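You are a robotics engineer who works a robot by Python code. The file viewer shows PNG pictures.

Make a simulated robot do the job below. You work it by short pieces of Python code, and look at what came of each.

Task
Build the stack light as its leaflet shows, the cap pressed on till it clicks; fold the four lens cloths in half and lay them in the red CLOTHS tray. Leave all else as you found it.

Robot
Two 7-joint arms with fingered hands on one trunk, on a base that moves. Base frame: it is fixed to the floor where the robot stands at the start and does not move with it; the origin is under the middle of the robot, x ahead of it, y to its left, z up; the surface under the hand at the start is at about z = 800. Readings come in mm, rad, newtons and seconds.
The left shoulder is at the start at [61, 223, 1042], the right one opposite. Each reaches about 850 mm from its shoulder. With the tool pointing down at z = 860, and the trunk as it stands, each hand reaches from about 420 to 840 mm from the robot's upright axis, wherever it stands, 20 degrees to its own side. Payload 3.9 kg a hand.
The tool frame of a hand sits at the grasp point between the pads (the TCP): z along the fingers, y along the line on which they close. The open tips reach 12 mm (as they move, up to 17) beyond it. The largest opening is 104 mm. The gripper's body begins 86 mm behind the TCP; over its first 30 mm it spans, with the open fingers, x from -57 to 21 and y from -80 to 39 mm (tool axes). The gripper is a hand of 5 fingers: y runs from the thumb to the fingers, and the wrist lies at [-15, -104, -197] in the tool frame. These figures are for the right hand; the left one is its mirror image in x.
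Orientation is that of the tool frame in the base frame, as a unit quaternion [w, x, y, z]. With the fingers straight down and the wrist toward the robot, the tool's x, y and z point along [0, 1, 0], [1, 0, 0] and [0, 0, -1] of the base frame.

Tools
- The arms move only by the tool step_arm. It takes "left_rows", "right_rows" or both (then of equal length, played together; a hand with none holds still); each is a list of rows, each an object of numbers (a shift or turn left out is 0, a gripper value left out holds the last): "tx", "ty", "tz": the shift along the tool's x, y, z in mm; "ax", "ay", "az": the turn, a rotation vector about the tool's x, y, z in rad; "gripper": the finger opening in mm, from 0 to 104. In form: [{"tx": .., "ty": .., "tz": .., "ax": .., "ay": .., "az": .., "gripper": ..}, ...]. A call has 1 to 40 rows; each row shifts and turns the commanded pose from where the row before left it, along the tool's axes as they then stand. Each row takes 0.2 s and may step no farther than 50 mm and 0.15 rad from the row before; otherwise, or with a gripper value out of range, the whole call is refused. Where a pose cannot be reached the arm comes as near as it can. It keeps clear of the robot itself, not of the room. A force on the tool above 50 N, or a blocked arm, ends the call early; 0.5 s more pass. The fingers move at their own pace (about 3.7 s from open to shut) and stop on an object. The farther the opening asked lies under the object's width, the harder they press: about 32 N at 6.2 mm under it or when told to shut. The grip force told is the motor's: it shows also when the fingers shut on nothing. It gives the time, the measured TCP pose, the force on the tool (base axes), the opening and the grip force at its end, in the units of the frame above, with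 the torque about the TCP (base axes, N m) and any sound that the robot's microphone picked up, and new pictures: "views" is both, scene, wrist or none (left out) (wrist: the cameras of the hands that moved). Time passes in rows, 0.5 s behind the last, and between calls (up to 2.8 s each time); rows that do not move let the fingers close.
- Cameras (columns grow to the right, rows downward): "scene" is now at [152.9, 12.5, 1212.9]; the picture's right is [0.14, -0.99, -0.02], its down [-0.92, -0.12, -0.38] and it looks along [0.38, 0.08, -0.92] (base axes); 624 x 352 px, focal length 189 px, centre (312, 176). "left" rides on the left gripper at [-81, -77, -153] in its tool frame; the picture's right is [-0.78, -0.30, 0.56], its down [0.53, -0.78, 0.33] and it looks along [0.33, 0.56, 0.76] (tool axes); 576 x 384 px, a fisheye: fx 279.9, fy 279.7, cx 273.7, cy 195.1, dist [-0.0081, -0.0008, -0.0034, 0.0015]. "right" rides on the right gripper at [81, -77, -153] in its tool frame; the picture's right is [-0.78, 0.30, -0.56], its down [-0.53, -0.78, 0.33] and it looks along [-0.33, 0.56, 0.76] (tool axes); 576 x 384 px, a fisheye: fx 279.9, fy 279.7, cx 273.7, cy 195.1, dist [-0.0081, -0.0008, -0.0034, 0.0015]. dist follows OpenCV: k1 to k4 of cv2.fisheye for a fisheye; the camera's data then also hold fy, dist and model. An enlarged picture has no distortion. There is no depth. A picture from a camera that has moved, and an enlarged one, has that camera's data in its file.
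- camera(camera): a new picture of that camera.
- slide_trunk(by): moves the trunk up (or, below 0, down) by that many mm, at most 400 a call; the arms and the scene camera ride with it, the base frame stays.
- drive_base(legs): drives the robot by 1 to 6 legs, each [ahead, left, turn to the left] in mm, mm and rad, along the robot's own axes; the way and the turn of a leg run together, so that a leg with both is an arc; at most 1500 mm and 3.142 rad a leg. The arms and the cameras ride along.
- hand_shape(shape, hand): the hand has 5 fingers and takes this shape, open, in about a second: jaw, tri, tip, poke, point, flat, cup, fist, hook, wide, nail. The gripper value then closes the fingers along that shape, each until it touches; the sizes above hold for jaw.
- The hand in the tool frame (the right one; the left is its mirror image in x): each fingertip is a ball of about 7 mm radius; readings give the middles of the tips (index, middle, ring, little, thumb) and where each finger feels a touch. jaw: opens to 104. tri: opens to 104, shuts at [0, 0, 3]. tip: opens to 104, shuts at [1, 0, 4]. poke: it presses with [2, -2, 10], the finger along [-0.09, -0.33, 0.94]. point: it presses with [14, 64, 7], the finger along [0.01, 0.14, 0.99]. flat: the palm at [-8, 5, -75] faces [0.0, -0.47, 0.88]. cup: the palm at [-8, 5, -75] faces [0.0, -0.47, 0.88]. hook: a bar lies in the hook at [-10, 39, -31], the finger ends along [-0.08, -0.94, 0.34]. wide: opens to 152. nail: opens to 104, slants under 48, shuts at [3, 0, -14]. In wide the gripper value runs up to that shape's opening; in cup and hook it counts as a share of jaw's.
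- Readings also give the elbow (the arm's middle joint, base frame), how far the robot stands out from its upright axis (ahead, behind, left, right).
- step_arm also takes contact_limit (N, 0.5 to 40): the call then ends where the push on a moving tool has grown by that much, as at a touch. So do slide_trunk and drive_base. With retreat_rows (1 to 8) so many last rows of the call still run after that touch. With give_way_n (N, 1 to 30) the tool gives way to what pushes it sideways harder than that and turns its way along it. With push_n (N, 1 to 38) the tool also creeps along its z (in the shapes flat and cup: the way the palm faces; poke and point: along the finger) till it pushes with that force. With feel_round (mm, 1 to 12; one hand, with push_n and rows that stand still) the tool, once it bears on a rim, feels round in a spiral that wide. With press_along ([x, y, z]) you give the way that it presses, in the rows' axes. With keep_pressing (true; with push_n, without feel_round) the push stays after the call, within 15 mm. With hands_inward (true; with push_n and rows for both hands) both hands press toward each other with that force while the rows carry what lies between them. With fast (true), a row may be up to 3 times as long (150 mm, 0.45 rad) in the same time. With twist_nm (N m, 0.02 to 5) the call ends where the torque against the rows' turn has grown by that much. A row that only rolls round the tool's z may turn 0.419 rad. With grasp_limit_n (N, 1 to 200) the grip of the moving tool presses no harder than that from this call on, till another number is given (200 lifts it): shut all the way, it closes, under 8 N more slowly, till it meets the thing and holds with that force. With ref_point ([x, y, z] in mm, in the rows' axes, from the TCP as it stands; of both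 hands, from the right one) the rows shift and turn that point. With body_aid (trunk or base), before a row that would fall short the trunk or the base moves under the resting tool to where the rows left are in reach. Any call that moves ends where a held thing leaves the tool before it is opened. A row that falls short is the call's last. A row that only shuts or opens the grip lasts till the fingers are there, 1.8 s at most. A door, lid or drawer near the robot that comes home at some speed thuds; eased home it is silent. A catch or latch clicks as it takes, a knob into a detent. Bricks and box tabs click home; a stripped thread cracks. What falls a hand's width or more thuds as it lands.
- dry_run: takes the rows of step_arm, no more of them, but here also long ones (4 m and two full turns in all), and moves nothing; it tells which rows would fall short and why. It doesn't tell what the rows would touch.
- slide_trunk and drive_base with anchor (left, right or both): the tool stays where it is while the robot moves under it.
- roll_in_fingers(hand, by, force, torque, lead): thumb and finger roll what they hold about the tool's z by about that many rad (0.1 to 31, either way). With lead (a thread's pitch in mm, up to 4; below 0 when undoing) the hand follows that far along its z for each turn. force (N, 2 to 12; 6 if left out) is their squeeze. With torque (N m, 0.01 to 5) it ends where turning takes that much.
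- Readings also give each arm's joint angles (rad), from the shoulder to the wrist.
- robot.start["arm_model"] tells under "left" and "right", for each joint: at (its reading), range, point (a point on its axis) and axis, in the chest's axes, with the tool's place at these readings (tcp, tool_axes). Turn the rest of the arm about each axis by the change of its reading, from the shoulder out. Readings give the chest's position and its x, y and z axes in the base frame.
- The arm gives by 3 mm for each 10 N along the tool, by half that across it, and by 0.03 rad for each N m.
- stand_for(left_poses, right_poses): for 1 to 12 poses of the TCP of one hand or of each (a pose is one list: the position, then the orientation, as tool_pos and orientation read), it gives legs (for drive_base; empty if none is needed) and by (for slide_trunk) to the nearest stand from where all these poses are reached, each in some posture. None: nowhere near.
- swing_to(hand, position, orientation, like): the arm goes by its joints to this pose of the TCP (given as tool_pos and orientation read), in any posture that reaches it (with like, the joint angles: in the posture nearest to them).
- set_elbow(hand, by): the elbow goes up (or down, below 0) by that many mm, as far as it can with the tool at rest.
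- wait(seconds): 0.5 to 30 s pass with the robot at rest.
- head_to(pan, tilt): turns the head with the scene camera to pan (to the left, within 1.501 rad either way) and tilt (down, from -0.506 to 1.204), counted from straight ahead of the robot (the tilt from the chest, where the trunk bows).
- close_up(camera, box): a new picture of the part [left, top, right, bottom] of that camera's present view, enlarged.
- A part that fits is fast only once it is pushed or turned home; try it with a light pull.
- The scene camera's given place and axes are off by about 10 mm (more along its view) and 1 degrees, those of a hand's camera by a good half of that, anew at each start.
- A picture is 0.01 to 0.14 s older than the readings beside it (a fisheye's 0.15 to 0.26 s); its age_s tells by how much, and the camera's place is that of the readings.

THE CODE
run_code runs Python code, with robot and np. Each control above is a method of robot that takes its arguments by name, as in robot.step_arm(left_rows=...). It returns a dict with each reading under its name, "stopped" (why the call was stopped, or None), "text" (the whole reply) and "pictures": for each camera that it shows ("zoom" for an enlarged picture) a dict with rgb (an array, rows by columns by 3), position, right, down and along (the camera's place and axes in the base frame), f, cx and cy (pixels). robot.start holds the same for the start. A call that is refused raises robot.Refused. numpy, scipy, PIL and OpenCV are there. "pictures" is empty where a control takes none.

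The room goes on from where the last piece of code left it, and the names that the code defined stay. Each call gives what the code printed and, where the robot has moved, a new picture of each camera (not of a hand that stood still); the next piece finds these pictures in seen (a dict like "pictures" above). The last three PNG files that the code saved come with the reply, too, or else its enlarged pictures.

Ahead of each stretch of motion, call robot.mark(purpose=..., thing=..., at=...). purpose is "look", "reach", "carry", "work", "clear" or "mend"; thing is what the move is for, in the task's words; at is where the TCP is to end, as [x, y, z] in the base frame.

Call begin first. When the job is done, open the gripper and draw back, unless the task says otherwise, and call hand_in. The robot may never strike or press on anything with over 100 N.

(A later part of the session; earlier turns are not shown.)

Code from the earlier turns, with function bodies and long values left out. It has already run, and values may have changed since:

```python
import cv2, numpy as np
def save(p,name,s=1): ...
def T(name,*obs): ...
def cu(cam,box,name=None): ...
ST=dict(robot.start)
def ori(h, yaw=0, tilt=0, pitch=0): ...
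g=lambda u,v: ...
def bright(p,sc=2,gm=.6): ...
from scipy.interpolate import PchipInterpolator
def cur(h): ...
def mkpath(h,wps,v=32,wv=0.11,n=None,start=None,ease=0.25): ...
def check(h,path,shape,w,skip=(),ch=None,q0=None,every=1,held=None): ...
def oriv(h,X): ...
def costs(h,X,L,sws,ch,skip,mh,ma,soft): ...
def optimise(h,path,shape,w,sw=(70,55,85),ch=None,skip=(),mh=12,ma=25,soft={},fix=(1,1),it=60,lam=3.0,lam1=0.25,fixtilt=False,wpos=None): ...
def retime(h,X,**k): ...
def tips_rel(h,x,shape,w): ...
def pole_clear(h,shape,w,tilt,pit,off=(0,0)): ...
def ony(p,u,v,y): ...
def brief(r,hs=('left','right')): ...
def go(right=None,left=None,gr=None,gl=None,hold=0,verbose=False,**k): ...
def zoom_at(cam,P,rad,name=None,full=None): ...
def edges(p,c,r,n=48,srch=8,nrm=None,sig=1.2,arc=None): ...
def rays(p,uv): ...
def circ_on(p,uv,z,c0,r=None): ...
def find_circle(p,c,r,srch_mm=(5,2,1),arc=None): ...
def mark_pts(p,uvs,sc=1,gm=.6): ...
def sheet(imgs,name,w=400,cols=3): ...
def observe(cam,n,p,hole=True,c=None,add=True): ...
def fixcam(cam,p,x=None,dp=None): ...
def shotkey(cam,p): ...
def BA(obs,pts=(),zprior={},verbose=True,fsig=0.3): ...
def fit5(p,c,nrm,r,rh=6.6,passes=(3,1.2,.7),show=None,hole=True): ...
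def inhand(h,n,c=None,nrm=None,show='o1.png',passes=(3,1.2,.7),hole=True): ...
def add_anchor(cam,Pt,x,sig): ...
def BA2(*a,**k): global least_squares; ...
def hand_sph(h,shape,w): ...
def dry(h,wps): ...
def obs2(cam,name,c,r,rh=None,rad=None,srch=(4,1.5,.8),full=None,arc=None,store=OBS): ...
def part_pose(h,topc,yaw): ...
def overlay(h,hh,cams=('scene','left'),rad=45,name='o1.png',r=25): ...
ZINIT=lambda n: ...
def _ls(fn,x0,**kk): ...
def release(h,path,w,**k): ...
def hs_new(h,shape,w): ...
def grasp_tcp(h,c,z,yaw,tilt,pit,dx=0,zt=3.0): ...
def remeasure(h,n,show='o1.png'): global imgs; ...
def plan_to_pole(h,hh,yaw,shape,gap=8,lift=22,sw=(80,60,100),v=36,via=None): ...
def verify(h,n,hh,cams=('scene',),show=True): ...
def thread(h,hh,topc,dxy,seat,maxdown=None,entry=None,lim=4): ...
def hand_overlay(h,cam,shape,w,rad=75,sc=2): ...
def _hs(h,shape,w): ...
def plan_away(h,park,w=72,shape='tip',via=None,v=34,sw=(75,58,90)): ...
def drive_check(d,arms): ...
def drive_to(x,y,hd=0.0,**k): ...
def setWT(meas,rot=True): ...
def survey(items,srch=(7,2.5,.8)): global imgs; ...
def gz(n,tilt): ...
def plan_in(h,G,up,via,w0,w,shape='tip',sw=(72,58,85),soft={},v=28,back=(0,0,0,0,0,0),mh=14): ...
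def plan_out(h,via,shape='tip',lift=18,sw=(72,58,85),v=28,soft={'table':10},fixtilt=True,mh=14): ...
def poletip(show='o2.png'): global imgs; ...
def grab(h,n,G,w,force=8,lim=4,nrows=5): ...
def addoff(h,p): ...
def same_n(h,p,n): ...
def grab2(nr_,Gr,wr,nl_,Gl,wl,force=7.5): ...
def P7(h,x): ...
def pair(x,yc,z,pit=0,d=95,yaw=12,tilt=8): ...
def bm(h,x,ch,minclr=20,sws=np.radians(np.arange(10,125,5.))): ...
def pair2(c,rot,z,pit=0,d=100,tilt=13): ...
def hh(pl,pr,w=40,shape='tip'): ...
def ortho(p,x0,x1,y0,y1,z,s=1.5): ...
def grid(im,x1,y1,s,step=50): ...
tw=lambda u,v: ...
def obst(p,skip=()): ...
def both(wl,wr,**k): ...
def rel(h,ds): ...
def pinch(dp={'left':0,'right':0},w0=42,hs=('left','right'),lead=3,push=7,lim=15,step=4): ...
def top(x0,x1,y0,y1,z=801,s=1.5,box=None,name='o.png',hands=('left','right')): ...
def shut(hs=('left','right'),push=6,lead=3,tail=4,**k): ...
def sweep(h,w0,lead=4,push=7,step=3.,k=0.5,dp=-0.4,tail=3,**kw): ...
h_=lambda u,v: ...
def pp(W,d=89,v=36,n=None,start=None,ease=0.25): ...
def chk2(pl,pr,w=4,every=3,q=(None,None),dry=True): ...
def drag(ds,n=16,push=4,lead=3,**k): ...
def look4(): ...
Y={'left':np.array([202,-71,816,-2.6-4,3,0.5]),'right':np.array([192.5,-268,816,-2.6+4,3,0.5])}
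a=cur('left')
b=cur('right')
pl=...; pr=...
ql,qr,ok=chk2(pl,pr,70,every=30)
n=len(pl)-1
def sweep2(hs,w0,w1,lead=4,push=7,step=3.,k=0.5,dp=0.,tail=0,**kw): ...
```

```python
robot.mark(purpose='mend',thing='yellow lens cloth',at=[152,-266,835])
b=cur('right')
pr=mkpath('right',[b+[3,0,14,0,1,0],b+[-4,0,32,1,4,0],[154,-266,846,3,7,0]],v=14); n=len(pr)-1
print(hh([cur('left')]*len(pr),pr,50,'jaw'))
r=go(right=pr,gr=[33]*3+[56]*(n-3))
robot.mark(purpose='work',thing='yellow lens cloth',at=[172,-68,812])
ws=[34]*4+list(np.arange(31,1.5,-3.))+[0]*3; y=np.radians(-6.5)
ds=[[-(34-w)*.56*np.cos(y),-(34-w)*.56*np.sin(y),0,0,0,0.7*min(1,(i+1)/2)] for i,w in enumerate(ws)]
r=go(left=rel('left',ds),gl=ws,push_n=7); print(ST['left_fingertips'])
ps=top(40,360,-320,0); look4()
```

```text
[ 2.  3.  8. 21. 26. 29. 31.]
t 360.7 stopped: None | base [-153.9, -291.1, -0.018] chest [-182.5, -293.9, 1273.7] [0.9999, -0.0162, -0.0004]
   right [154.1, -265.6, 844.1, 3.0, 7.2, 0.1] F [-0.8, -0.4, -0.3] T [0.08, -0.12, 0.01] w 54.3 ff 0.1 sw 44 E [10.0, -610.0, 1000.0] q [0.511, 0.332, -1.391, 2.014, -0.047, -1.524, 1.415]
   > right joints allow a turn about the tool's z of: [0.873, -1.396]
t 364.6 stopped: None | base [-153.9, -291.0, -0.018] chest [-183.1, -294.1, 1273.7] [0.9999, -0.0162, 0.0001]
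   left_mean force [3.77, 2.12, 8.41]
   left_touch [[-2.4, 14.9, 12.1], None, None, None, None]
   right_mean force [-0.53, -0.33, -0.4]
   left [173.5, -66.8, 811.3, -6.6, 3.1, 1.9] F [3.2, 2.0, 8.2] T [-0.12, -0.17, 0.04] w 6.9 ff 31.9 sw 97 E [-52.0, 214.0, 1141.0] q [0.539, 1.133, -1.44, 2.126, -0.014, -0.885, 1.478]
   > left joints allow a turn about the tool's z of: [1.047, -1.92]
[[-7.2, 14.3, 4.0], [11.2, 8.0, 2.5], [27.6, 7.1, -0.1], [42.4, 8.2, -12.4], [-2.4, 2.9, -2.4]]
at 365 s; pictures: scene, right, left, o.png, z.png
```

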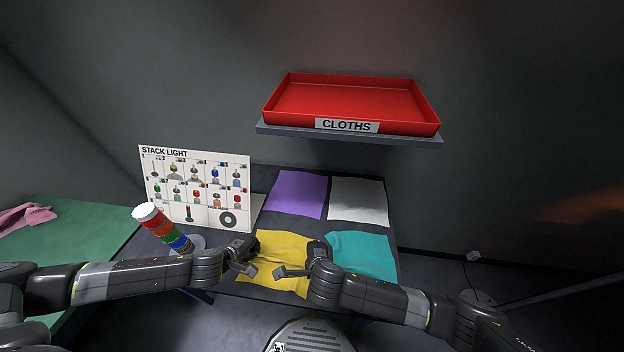

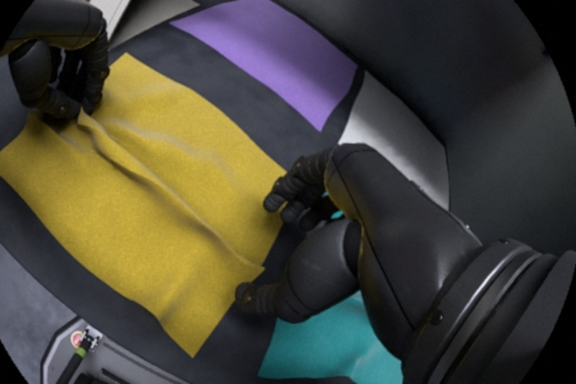

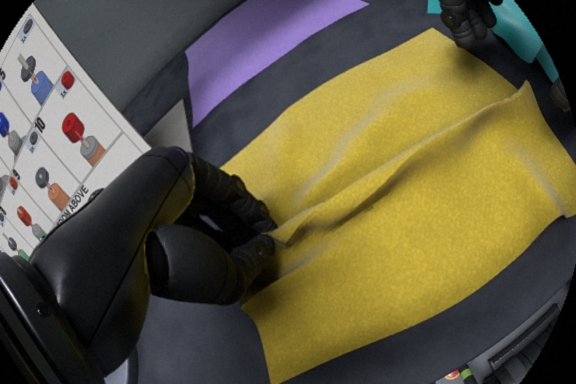

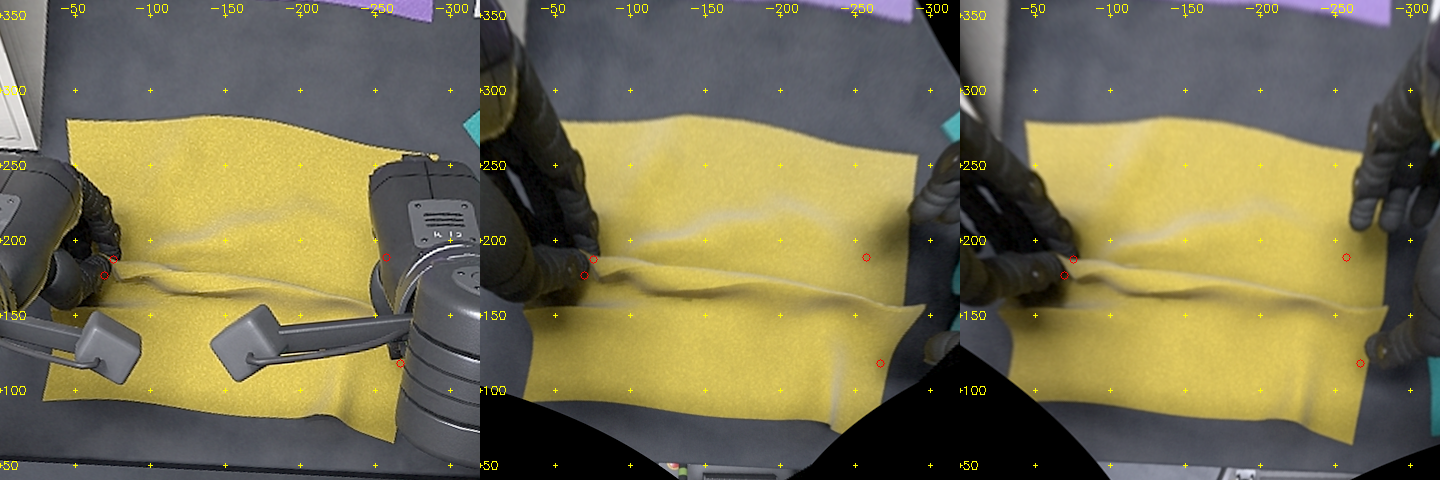

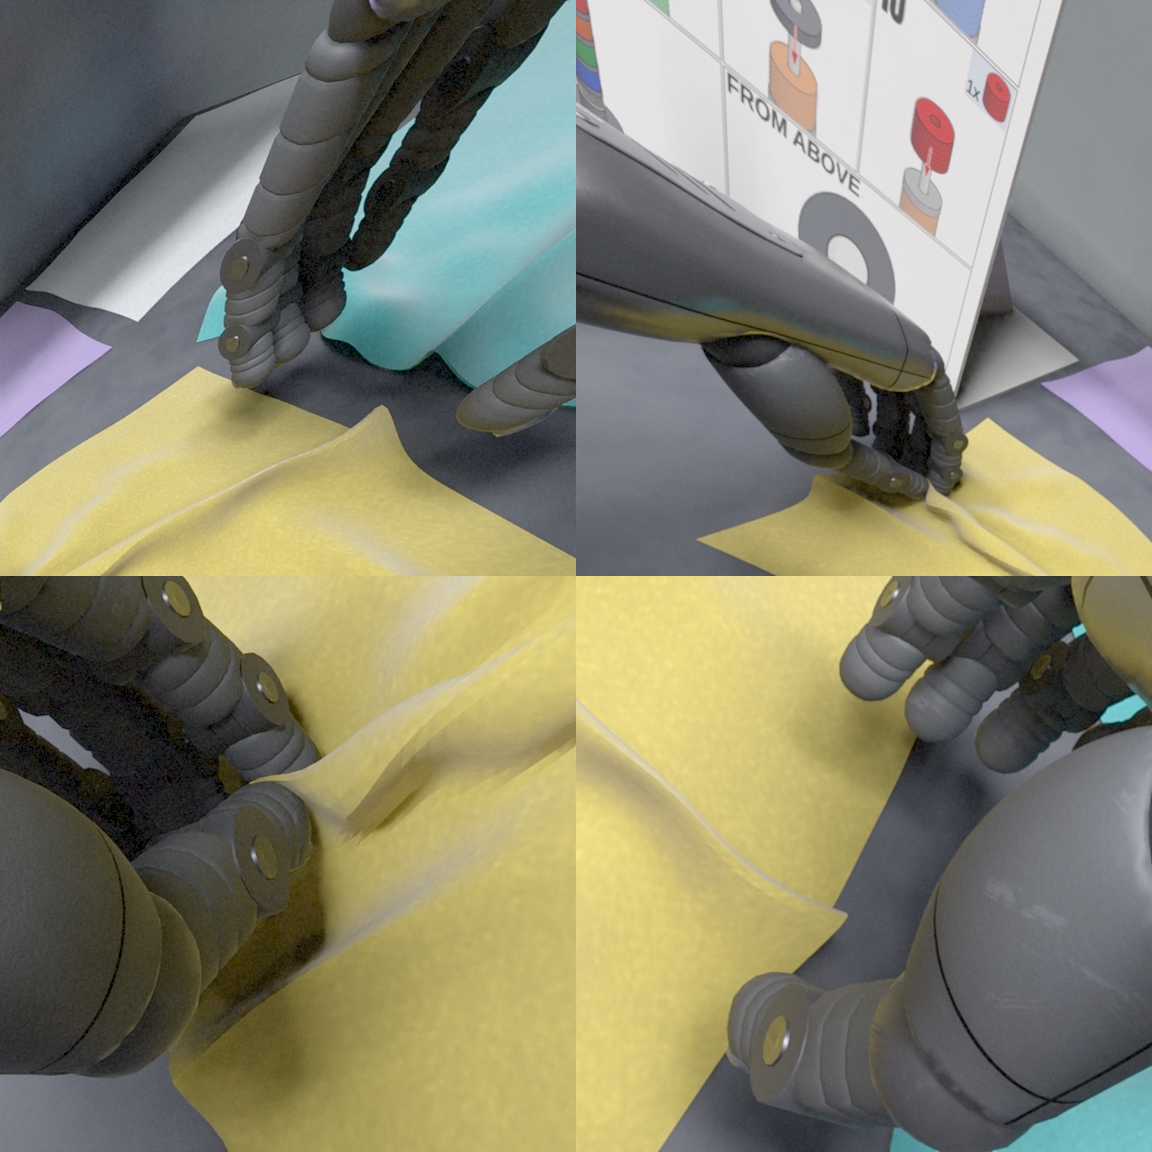

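```python
robot.mark(purpose='reach',thing='yellow lens cloth',at=[158,-250,814])
a=cur('left')
pl,pr=both([a+[0,0,6,0,3,0],a+[0,0,11,0,11,-1]],[[157,-253,836,1,4,0.5],[158,-249,816,0,2,1.0]],n=7); print(hh(pl,pr,36,'jaw'))
r=go(left=pl,right=pr,gr=36); print(ST['left_fingertips'],ST['right_fingertips'])
ps=top(40,360,-320,0); look4()
```

```text
[30. 26. 17. 12. 10. 11. 15. 18.]
t 366.6 stopped: None | base [-153.9, -291.1, -0.018] chest [-182.8, -293.1, 1273.7] [0.9999, -0.0162, -0.0002]
   right [158.7, -249.0, 815.8, -0.2, 1.7, 0.7] F [-0.6, -0.7, -0.3] T [0.12, -0.09, 0.05] w 35.0 ff 0.1 sw 40 E [10.0, -571.0, 990.0] q [0.496, 0.211, -1.428, 1.85, -0.127, -1.585, 1.431]
   left [170.9, -66.8, 818.2, -6.6, 13.8, 0.6] F [0.4, -0.3, -1.1] T [-0.02, -0.03, 0.01] w 4.1 ff 31.5 sw 103 E [-65.0, 226.0, 1162.0] q [0.531, 1.215, -1.412, 2.094, 0.068, -0.627, 1.534]
   > left joints allow a turn about the tool's z of: [5.411, -2.269]
   > right joints allow a turn about the tool's z of: [0.873, -1.571]
[[-8.7, 13.0, 4.9], [10.3, 8.1, 2.6], [27.8, 5.3, 0.2], [42.4, 7.4, -12.4], [-3.7, 2.9, -2.3]] [[5.7, 24.4, 3.3], [-11.2, 25.0, 3.6], [-27.3, 25.1, 0.9], [-42.3, 27.6, -13.1], [0.4, -26.2, 3.4]]
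at 367 s; pictures: scene, right, left, o.png, z.png
```

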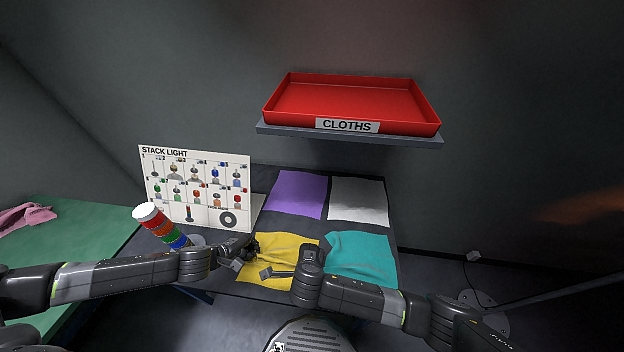

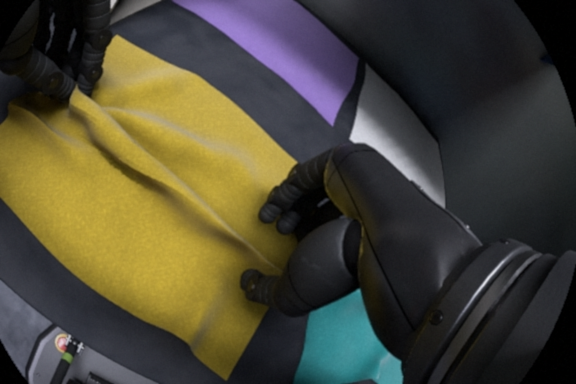

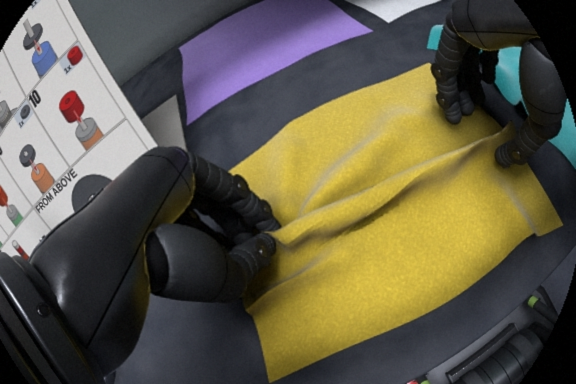

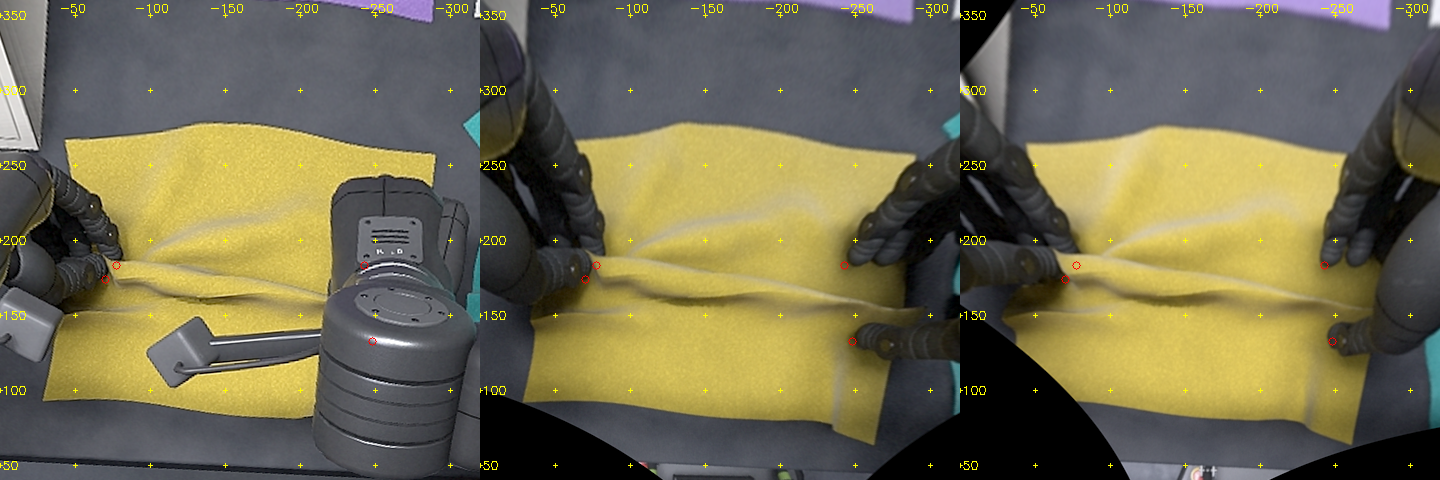

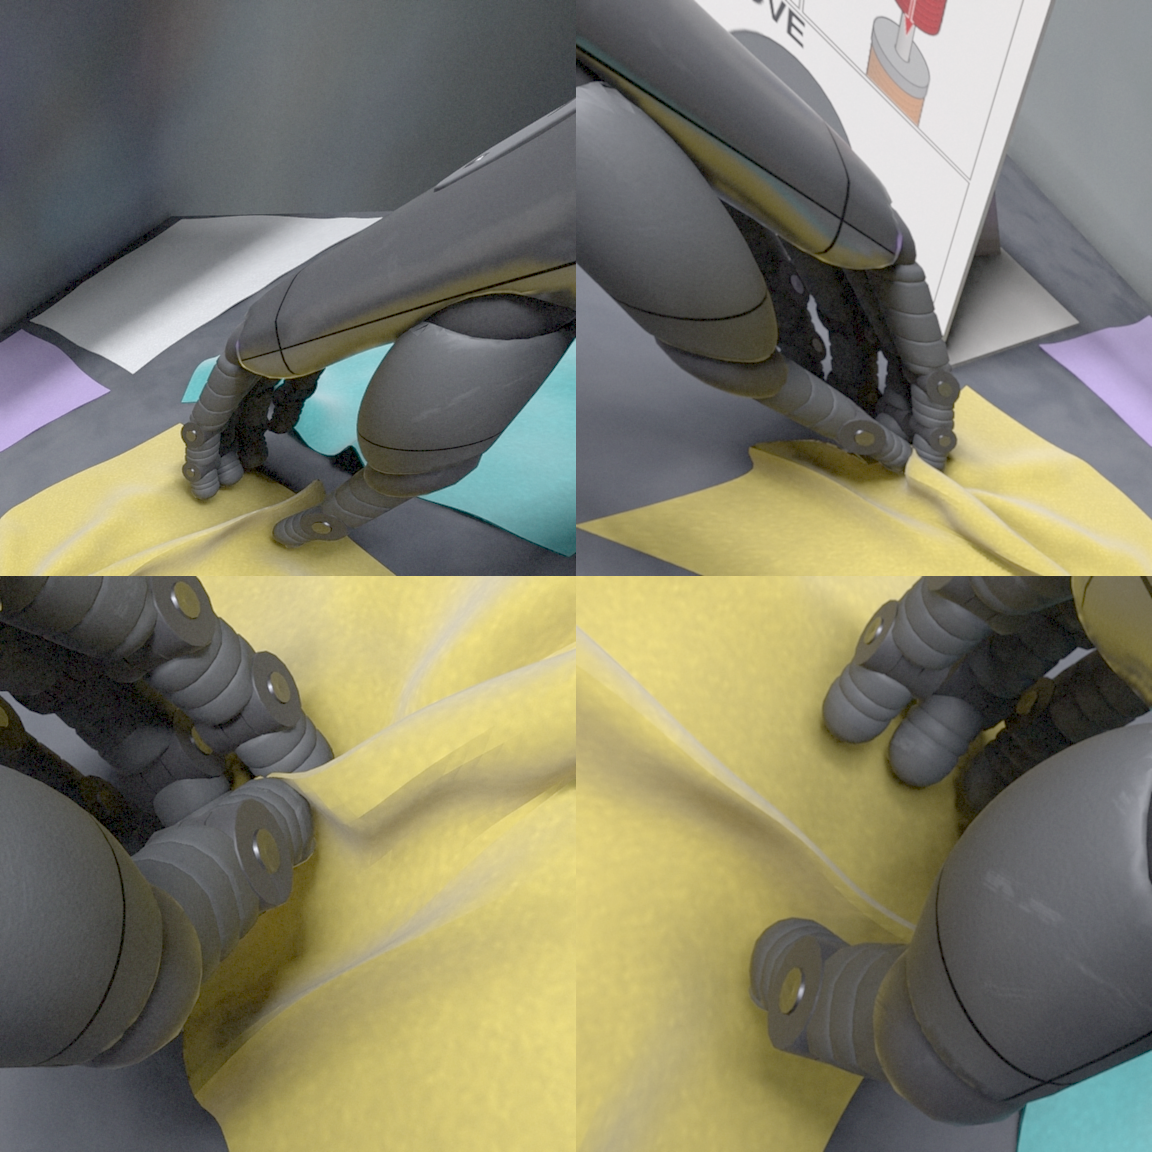

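```python
robot.mark(purpose='work',thing='yellow lens cloth',at=[146,-249,812])
r=sweep2(('right',),36,0,lead=4,push=6,k=0.4,tail=3); print(ST['right_fingertips'])
ps=top(40,360,-320,0); look4()
```

```text
t 371.0 stopped: None | base [-153.9, -291.1, -0.018] chest [-182.9, -293.4, 1273.7] [0.9999, -0.0161, -0.0001]
   left_mean force [0.62, -0.48, -0.89]
   right_mean force [1.77, -2.94, 7.73]
   right [145.8, -247.9, 811.1, -0.3, 1.9, 1.2] F [1.2, -1.6, 7.3] T [0.1, -0.18, 0.0] w 3.2 ff 32.0 sw 39 E [1.0, -570.0, 985.0] q [0.466, 0.211, -1.443, 1.861, -0.169, -1.592, 1.449]
   > right joints allow a turn about the tool's z of: [0.873, -1.571]
[[6.4, 10.0, 4.3], [-10.6, 6.6, 1.8], [-27.6, 4.0, -0.1], [-42.8, 6.6, -11.9], [1.5, 1.4, -0.7]]
at 371 s; pictures: scene, right, o.png, z.png
```

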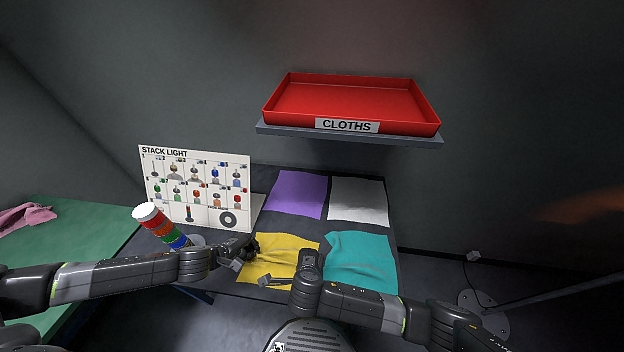

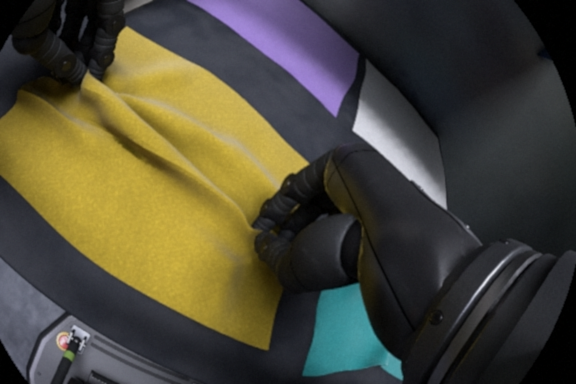

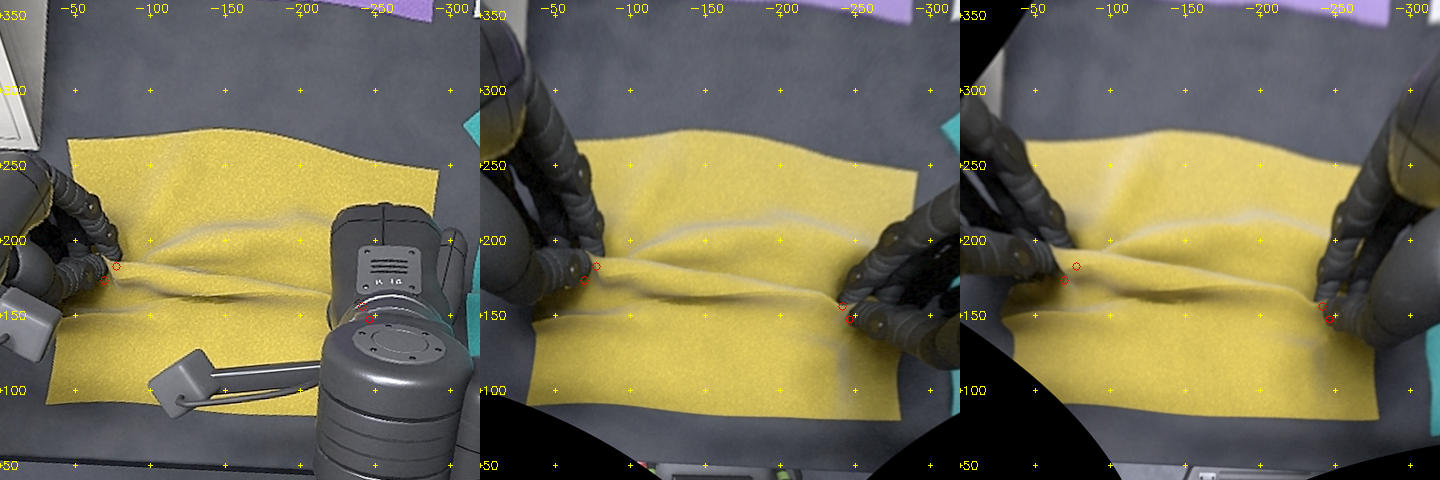

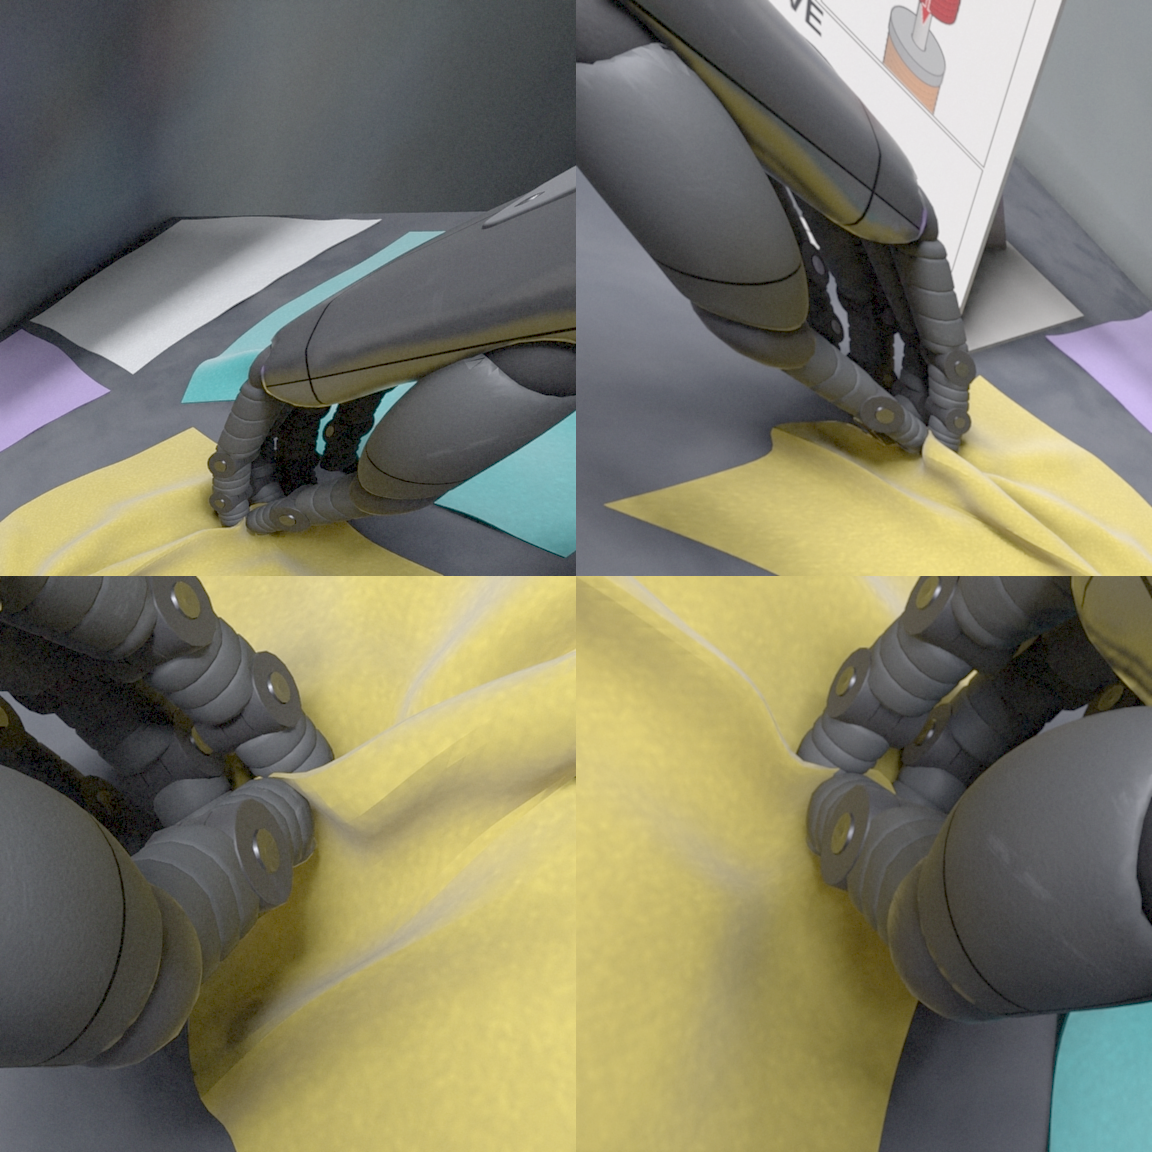

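```python
robot.mark(purpose='work',thing='yellow lens cloth',at=[195,-300,960])
H=pair2((195,-212),0,962,8,89,15); a=cur('left'); b=cur('right')
pl,pr=both([a+[1,0,18,1,0,0],[176,-76,885,-2,15,2],H['left']],[b+[2,0,24,0,4,0],[166,-255,885,0,14,2],H['right']],v=20)
ql,qr,ok=chk2(pl,pr,4,every=4)
if ok:
    r=go(left=pl,right=pr,hold=2)
    c=cu('scene',[215,195,345,290]); save(bright(c,2),'z.png')
```

```text
0 [171, -67, 818, -7, 14, 0] table:4 leaf:48 | sw 103 arm base:126 base:106 base:83 | j4 0.43
4 [174, -71, 865, -3, 15, 1] table:51 leaf:70 | sw 101 arm base:131 base:113 base:100 | j4 0.29
8 [183, -94, 925, -1, 15, 4] leaf:98 table:111 | sw 94 arm base:148 base:132 base:132 | j4 0.13
12 [195, -123, 962, 0, 15, 8] leaf:116 table:149 | sw 87 arm base:157 base:138 base:149 | j4 0.06
0 [146, -248, 811, 0, 2, 1] table:-0 foot:215 | sw 39 arm table:152 table:140 table:166 | j6 0.42
4 [155, -250, 860, 0, 11, 1] table:47 foot:227 | sw 40 arm table:156 table:147 table:209 | j6 0.46
8 [180, -270, 922, 0, 15, 4] table:109 shelf:220 | sw 44 arm table:147 table:162 shelf:204 | j4 0.34
12 [195, -301, 962, 0, 15, 8] table:149 shelf:180 | sw 48 arm table:146 table:179 shelf:205 | j4 0.23
hands 18.0
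every row is in reach
t 374.1 stopped: None | base [-153.9, -291.1, -0.018] chest [-182.5, -293.9, 1274.3] [0.9999, -0.0162, -0.0004]
   left_mean force [0.72, -0.11, -0.6]
   right_mean force [-0.68, -0.76, -0.35]
   right [194.6, -301.3, 959.4, 0.2, 14.9, 7.6] F [-0.8, -0.6, -0.4] T [0.1, -0.12, 0.02] w 2.3 ff 32.5 sw 48 E [26.0, -650.0, 1028.0] q [0.59, 0.459, -1.199, 2.29, 0.044, -1.581, 1.386]
   left [195.9, -122.7, 962.3, 0.1, 15.4, 8.1] F [0.6, 0.0, -0.6] T [-0.03, 0.04, -0.04] w 4.1 ff 32.1 sw 87 E [-40.0, 223.0, 1174.0] q [0.714, 1.197, -1.295, 2.459, 0.206, -1.073, 1.581]
   > left joints allow a turn about the tool's z of: [0.698, -1.571]
   > right joints allow a turn about the tool's z of: [0.524, -1.396]
at 374 s; pictures: scene, right, left, z.png
```

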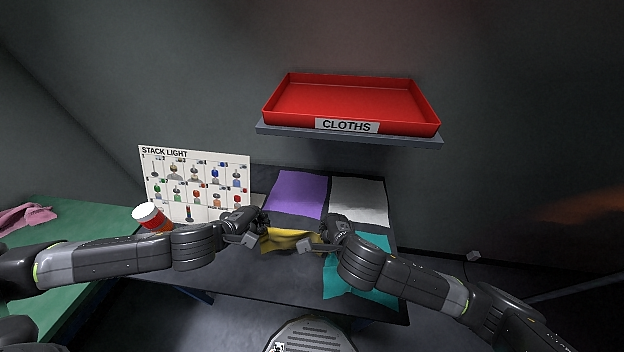

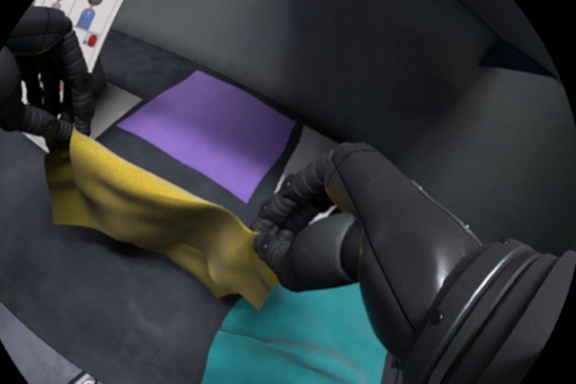

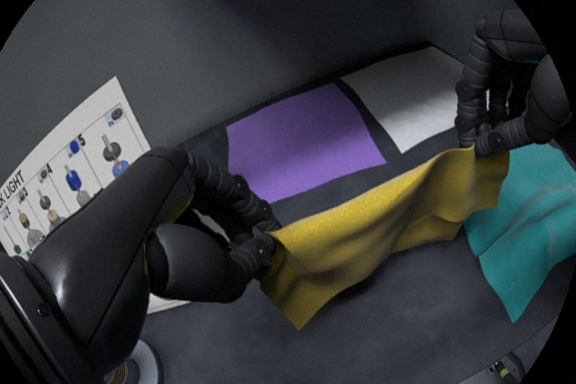

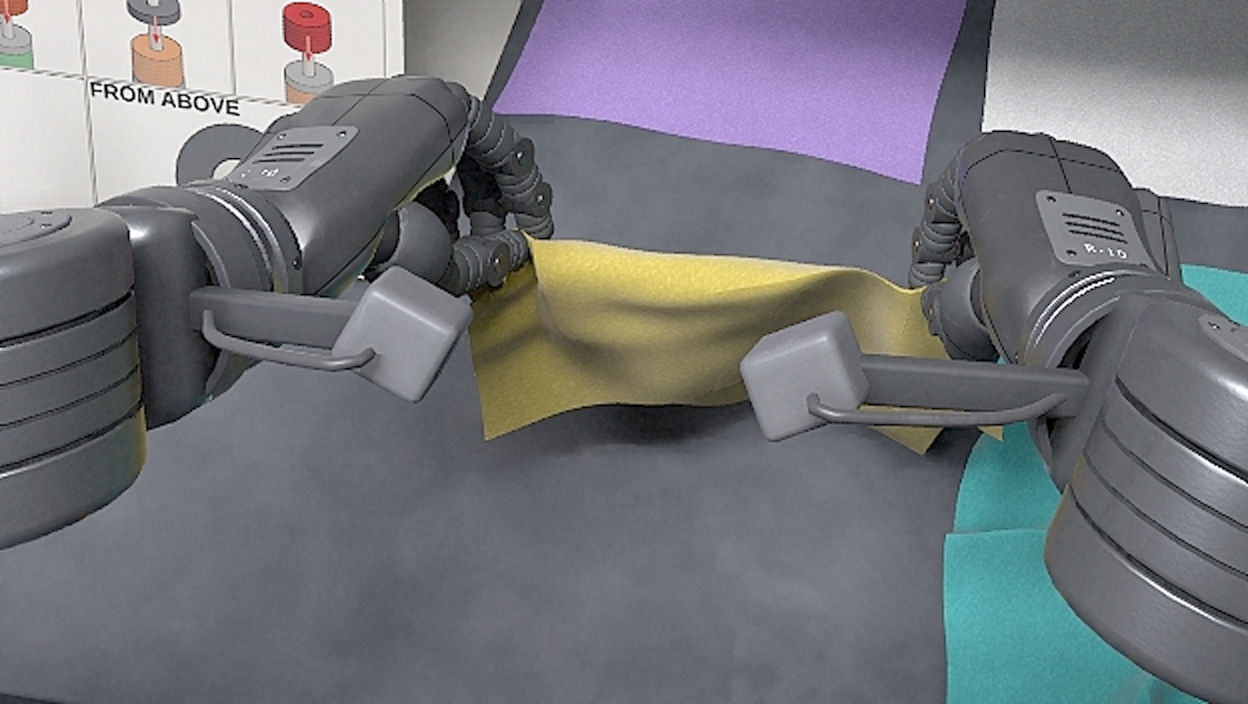

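```python
cf=fixcam('scene',c); L=fixcam('left',robot.camera(camera='left')['pictures']['left']); Rr=fixcam('right',robot.camera(camera='right')['pictures']['right'])
def pin(h):
    x=cur(h); R=ori(h,*x[3:]); tp=np.array(ST[h+'_fingertips']); return x[:3]+R@((tp[0]+tp[1])/4+tp[4]/2)
print(pin('left').round(),pin('right').round())
P=T('NL',(L,(299,331)),(Rr,(54,224)),(cf,g(486,440))); print(np.linalg.norm(P-pin('left')))
P=T('NR',(L,(497,206)),(Rr,(260,310)),(cf,g(1003,440))); print(np.linalg.norm(P-pin('right')))
P=T('FR',(L,(453,238)),(Rr,(219,298)),(cf,g(923,455))); print(np.linalg.norm(P-pin('right')))
a=fixcam('left',cu('left',[250,120,520,350])); b=fixcam('right',cu('right',[30,110,300,340])); save(np.hstack([bright(a,1.25,.5),bright(b,1.25,.5)]),'z.png')
```

```text
[ 202. -124.  963.] [ 199. -301.  958.]
NL [ 164. -105.  855.] [1.  0.5 1.1]
115.91753131689869
NR [ 178. -332.  876.] [0.3 0.6 0.5]
90.26631312336225
FR [ 195. -299.  809.] [0.3 0.6 0.4]
148.91627845747212
at 375 s; pictures: z.png
```

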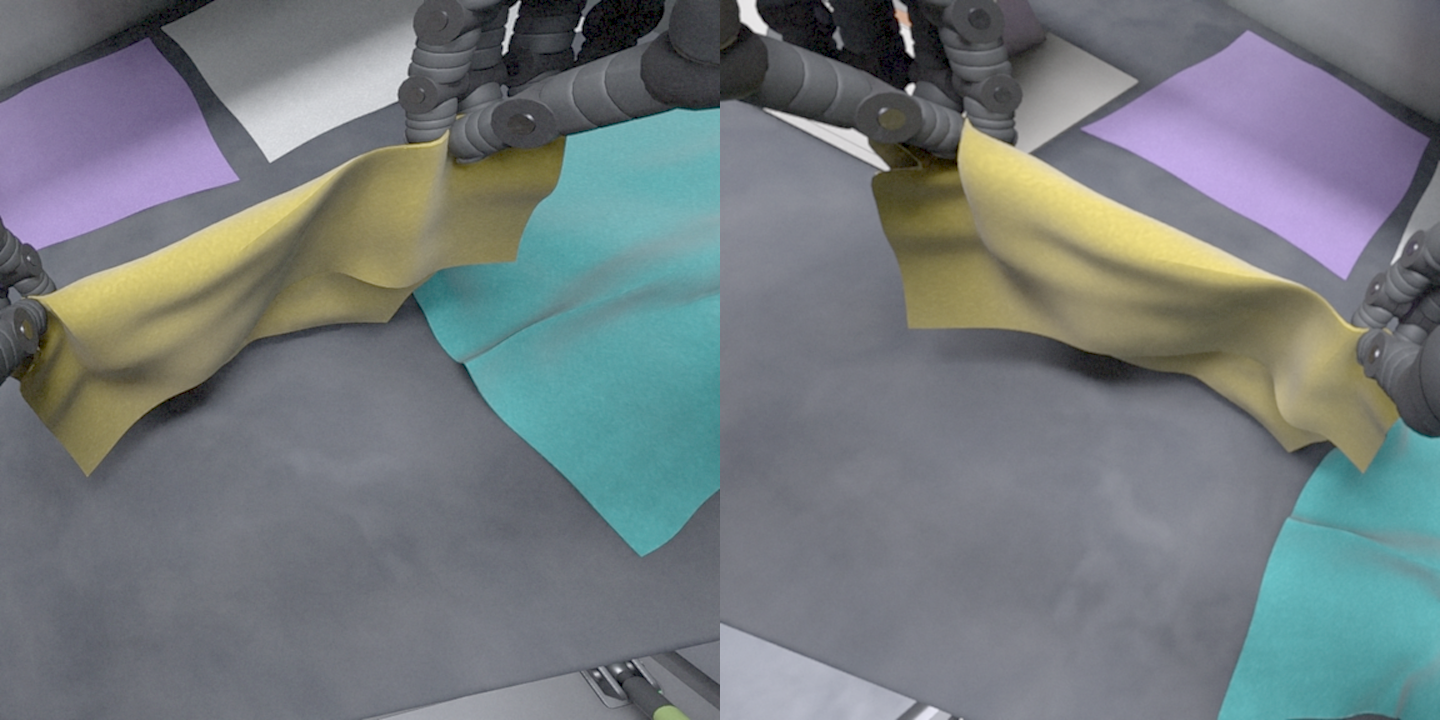

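```python
pl,pr=pp([[242,-262,1035,6],[258,-318,1135,12],[268,-340,1255,25],[284,-345,1370,32],[330,-345,1428,32],[378,-345,1428,26,15,-2],[392,-345,1400,20,15,-2.3]],ease=0.18)
ql,qr,ok=chk2(pl,pr,every=2); print(len(pl),ql.round(2),qr.round(2))
```

```text
0 [196, -123, 962, 0, 15, 8] leaf:116 table:149 | sw 87 arm base:157 base:138 base:149 | j4 0.06
2 [211, -136, 980, 0, 15, 7] leaf:116 shelf:160 | sw 84 arm base:144 base:129 base:155 | j4 0.08
4 [238, -165, 1023, 0, 15, 6] shelf:108 leaf:128 | sw 77 arm base:109 base:106 base:173 | j4 0.12
6 [251, -201, 1078, 0, 15, 8] shelf:62 rim:82 | sw 73 arm base:65 base:81 shelf:180 | j4 0.13
8 [258, -230, 1140, 0, 15, 12] shelf:36 rim:53 | sw 71 arm base:62 base:90 rim:195 | j4 0.14
10 [264, -245, 1206, 0, 15, 20] rim:42 shelf:42 | sw 71 arm base:86 base:122 rim:219 | j4 0.14
12 [270, -252, 1274, 0, 15, 27] rim:57 shelf:68 | sw 72 arm base:124 base:161 rim:243 | j4 0.18
14 [278, -256, 1343, 0, 15, 31] rim:91 shelf:122 | sw 72 arm shelf:139 base:201 rim:269 | j6 0.22
16 [303, -256, 1409, 0, 15, 32] rim:141 shelf:177 | sw 70 arm shelf:133 shelf:223 rim:287 | j6 0.26
18 [365, -256, 1428, -1, 15, 29] rim:153 shelf:192 | sw 66 arm shelf:134 rim:214 rim:266 | j6 0.40
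20 [393, -256, 1410, -2, 15, 22] rim:140 shelf:175 | sw 64 arm shelf:132 rim:197 rim:246 | j6 0.43
21 [396, -256, 1400, -2, 15, 20] rim:131 shelf:165 | sw 64 arm shelf:130 rim:192 rim:239 | j6 0.42
0 [195, -301, 959, 0, 15, 8] table:146 shelf:182 | sw 48 arm table:147 table:179 shelf:206 | j4 0.23
2 [210, -314, 978, 0, 15, 7] shelf:157 table:164 | sw 50 arm table:143 table:191 shelf:193 | j4 0.23
4 [238, -343, 1023, 0, 15, 6] shelf:104 rim:127 | sw 53 arm table:147 shelf:176 shelf:175 | j4 0.21
6 [251, -379, 1079, 0, 15, 8] shelf:56 rim:76 | sw 55 arm table:165 shelf:168 shelf:168 | j4 0.17
8 [258, -408, 1140, 0, 15, 12] shelf:28 rim:45 | sw 55 arm shelf:182 shelf:182 rim:183 | j4 0.12
10 [264, -423, 1206, 0, 15, 20] rim:33 shelf:34 | sw 54 arm shelf:186 shelf:195 rim:208 | j4 0.10
12 [270, -430, 1274, 0, 15, 27] rim:47 shelf:62 | sw 52 arm shelf:171 shelf:202 rim:232 | j4 0.13
14 [278, -434, 1343, 0, 15, 31] rim:86 shelf:119 | sw 50 arm shelf:130 shelf:203 rim:254 | j6 0.22
16 [304, -434, 1409, 0, 15, 32] rim:139 shelf:176 | sw 48 arm shelf:107 shelf:185 rim:264 | j6 0.22
18 [361, -434, 1428, -1, 15, 29] rim:153 shelf:192 | sw 47 arm shelf:103 shelf:171 rim:243 | j6 0.29
20 [386, -434, 1410, -2, 15, 22] rim:140 shelf:175 | sw 47 arm shelf:102 shelf:161 rim:224 | j6 0.28
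21 [388, -434, 1400, -2, 15, 20] rim:131 shelf:165 | sw 47 arm shelf:102 shelf:159 rim:218 | j6 0.28
hands 42.0
every row is in reach
22 [ 1.74  0.39 -0.92  1.57  0.95 -1.58  1.01] [ 1.59  0.46 -0.65  1.65  0.86 -1.73  0.84]
at 375 s; pictures: scene
```

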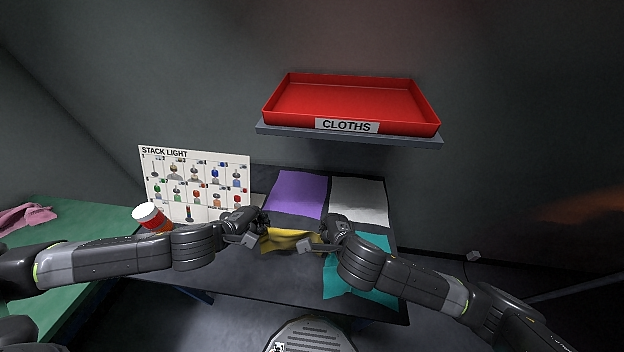

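```python
pl,pr=pp([[222,-226,1000,6],[247,-268,1060,7],[258,-318,1145,13],[268,-340,1255,25],[284,-345,1370,32],[330,-345,1428,32],[378,-345,1428,26,15,-2],[394,-345,1400,20,15,-2.3]],ease=0.18,v=34)
ql,qr,ok=chk2(pl,pr,every=30)
if ok:
    robot.mark(purpose='carry',thing='yellow lens cloth',at=[390,-434,1400])
    r=go(left=pl,right=pr,hold=2)
    c=cu('scene',[255,0,455,140]); save(bright(c,2,.7),'z.png')
```

```text
0 [196, -123, 962, 0, 15, 8] leaf:116 table:149 | sw 87 arm base:157 base:138 base:149 | j4 0.06
23 [398, -256, 1400, -2, 15, 20] rim:131 shelf:165 | sw 64 arm shelf:131 rim:192 rim:239 | j6 0.43
0 [195, -301, 959, 0, 15, 8] table:146 shelf:182 | sw 48 arm table:147 table:179 shelf:206 | j4 0.23
23 [390, -434, 1400, -2, 15, 20] rim:131 shelf:165 | sw 46 arm shelf:101 shelf:156 rim:216 | j6 0.27
hands 42.0
every row is in reach
t 380.7 stopped: None | base [-153.9, -291.1, -0.018] chest [-180.1, -295.6, 1274.1] [0.9999, -0.0162, -0.0023]
   left_mean force [0.64, -0.34, -0.6]
   right_mean force [-0.73, -0.56, -0.41]
   right [389.0, -434.0, 1399.2, -2.3, 15.1, 20.2] F [-0.8, -0.4, -0.3] T [0.07, -0.11, 0.03] w 2.1 ff 32.0 sw 49 E [146.0, -665.0, 1301.0] q [1.607, 0.483, -0.681, 1.669, 0.887, -1.71, 0.874]
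   left [399.0, -257.6, 1399.0, -2.3, 14.9, 20.0] F [0.9, -0.1, -0.4] T [-0.01, 0.05, -0.04] w 3.9 ff 32.2 sw 64 E [165.0, 31.0, 1341.0] q [1.747, 0.386, -0.92, 1.573, 0.948, -1.587, 1.011]
   > left joints allow a turn about the tool's z of: [2.094, -1.745]
   > right joints allow a turn about the tool's z of: [2.094, -2.094]
at 381 s; pictures: scene, right, left, z.png
```

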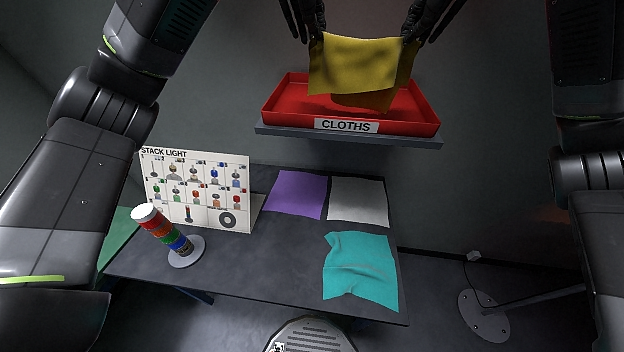

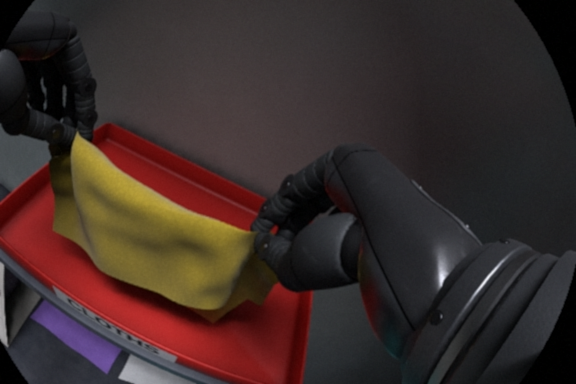

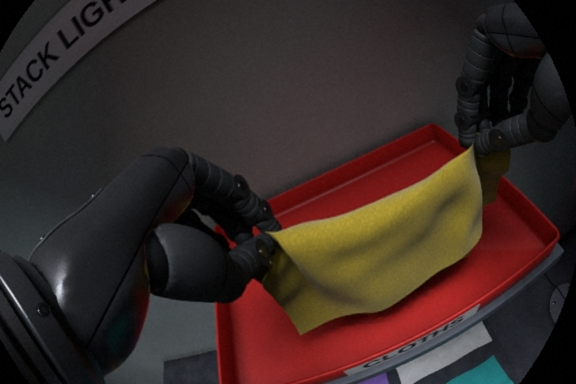

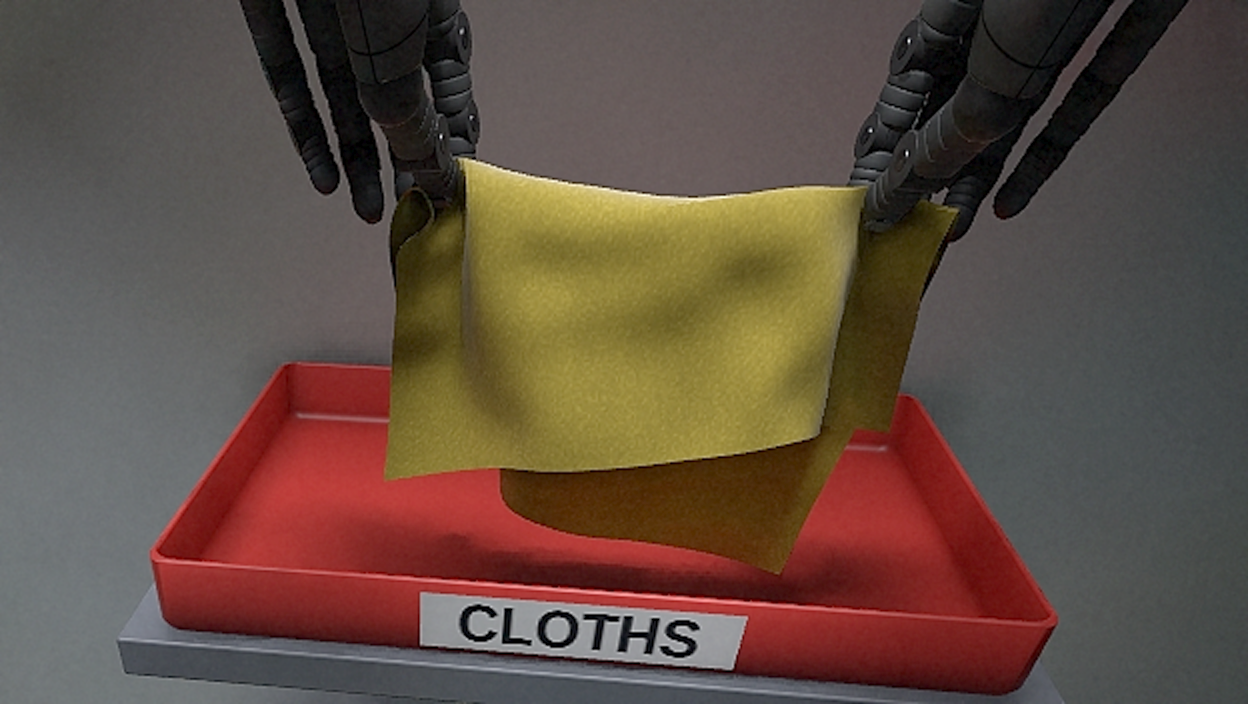

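```python
cf=fixcam('scene',c); L=fixcam('left',robot.camera(camera='left')['pictures']['left']); Rr=fixcam('right',robot.camera(camera='right')['pictures']['right'])
print(pin('left').round(),pin('right').round())
T('NL',(L,(301,335)),(Rr,(54,231)),(cf,g(385,480))); T('NR',(L,(495,202)),(Rr,(262,304)),(cf,g(890,430))); T('FR',(Rr,(211,323)),(cf,g(780,573)))
def two(Wl,Wr,v=12,n=None,ease=0.25,start=None):
    sl,sr=start if start is not None else (cur('left'),cur('right'))
    Wl=np.array([sl]+list(Wl),float); Wr=np.array([sr]+list(Wr),float)
    seg=np.maximum.reduce([np.linalg.norm(np.diff(X[:,:3],axis=0),axis=1)/v for X in(Wl,Wr)]+[np.radians(np.linalg.norm(np.diff(X[:,3:],axis=0),axis=1))/0.11 for X in(Wl,Wr)])+1e-3
    s_=np.r_[0,np.cumsum(seg)]; n=n or max(2,int(np.ceil(s_[-1]/(1-ease))))
    u=np.linspace(0,1,401); vel=np.minimum(1,np.minimum(u,1-u)/max(ease,1e-6)+0.12); c=np.r_[0,np.cumsum((vel[1:]+vel[:-1])/2)]; c/=c[-1]
    t=np.interp(np.linspace(0,1,n+1),u,c)*s_[-1]
    F=lambda X:(PchipInterpolator(s_,X)(t) if len(X)>2 else X[0]+np.outer(t/s_[-1],X[1]-X[0]))
    return F(Wl),F(Wr)
Wr=[[392,-434,1376,-2.3,15,16],[412,-434,1354,-2.3,15,12],[430,-435,1335,-2.3,15,10],[412,-434,1312,-2.3,15,8]]
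Wl=[[404,-257,1366,-2.3,15,16],[426,-257,1340,-2.3,15,12],[448,-258,1322,-2.3,15,10],[446,-259,1312,-2.3,15,8]]
pl,pr=two(Wl,Wr); print(np.linalg.norm(pl[:,:3]-pr[:,:3],axis=1).round()); ql,qr,ok=chk2(pl,pr,every=4)
```

```text
[ 405. -259. 1401.] [ 394. -434. 1399.]
NL [ 386. -240. 1288.] [0.7 1.2 1.3]
NR [ 394. -464. 1317.] [1.9 1.5 0.5]
FR [ 390. -434. 1249.] [0.8 0.8]
[177. 177. 177. 177. 178. 178. 178. 178. 178. 179. 178. 178. 178. 178.
 178.]
0 [399, -258, 1399, -2, 15, 20] rim:131 shelf:164 | sw 64 arm shelf:128 rim:189 rim:237 | j6 0.43
4 [403, -257, 1370, -2, 15, 16] rim:105 shelf:136 | sw 63 arm shelf:124 rim:175 rim:217 | j6 0.43
8 [431, -257, 1336, -2, 15, 11] rim:93 shelf:102 | sw 63 arm rim:111 rim:149 rim:185 | j6 0.47
12 [447, -259, 1314, -2, 15, 9] shelf:80 rim:90 | sw 62 arm rim:99 rim:131 rim:165 | j6 0.50
14 [446, -259, 1312, -2, 15, 8] shelf:78 rim:88 | sw 62 arm rim:98 rim:130 rim:164 | j6 0.49
0 [389, -434, 1399, -2, 15, 20] rim:130 shelf:165 | sw 49 arm shelf:102 shelf:165 rim:222 | j6 0.30
4 [391, -434, 1379, -2, 15, 16] rim:112 shelf:145 | sw 49 arm shelf:101 rim:160 rim:210 | j6 0.28
8 [417, -434, 1350, -2, 15, 11] rim:99 shelf:116 | sw 49 arm shelf:99 rim:139 rim:184 | j6 0.31
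12 [421, -435, 1319, -2, 15, 9] rim:80 shelf:85 | sw 49 arm rim:92 rim:125 rim:163 | j6 0.33
14 [412, -434, 1312, -2, 15, 8] rim:68 shelf:78 | sw 50 arm rim:92 rim:125 rim:162 | j6 0.31
hands 41.0
every row is in reach
at 383 s; pictures: scene
```

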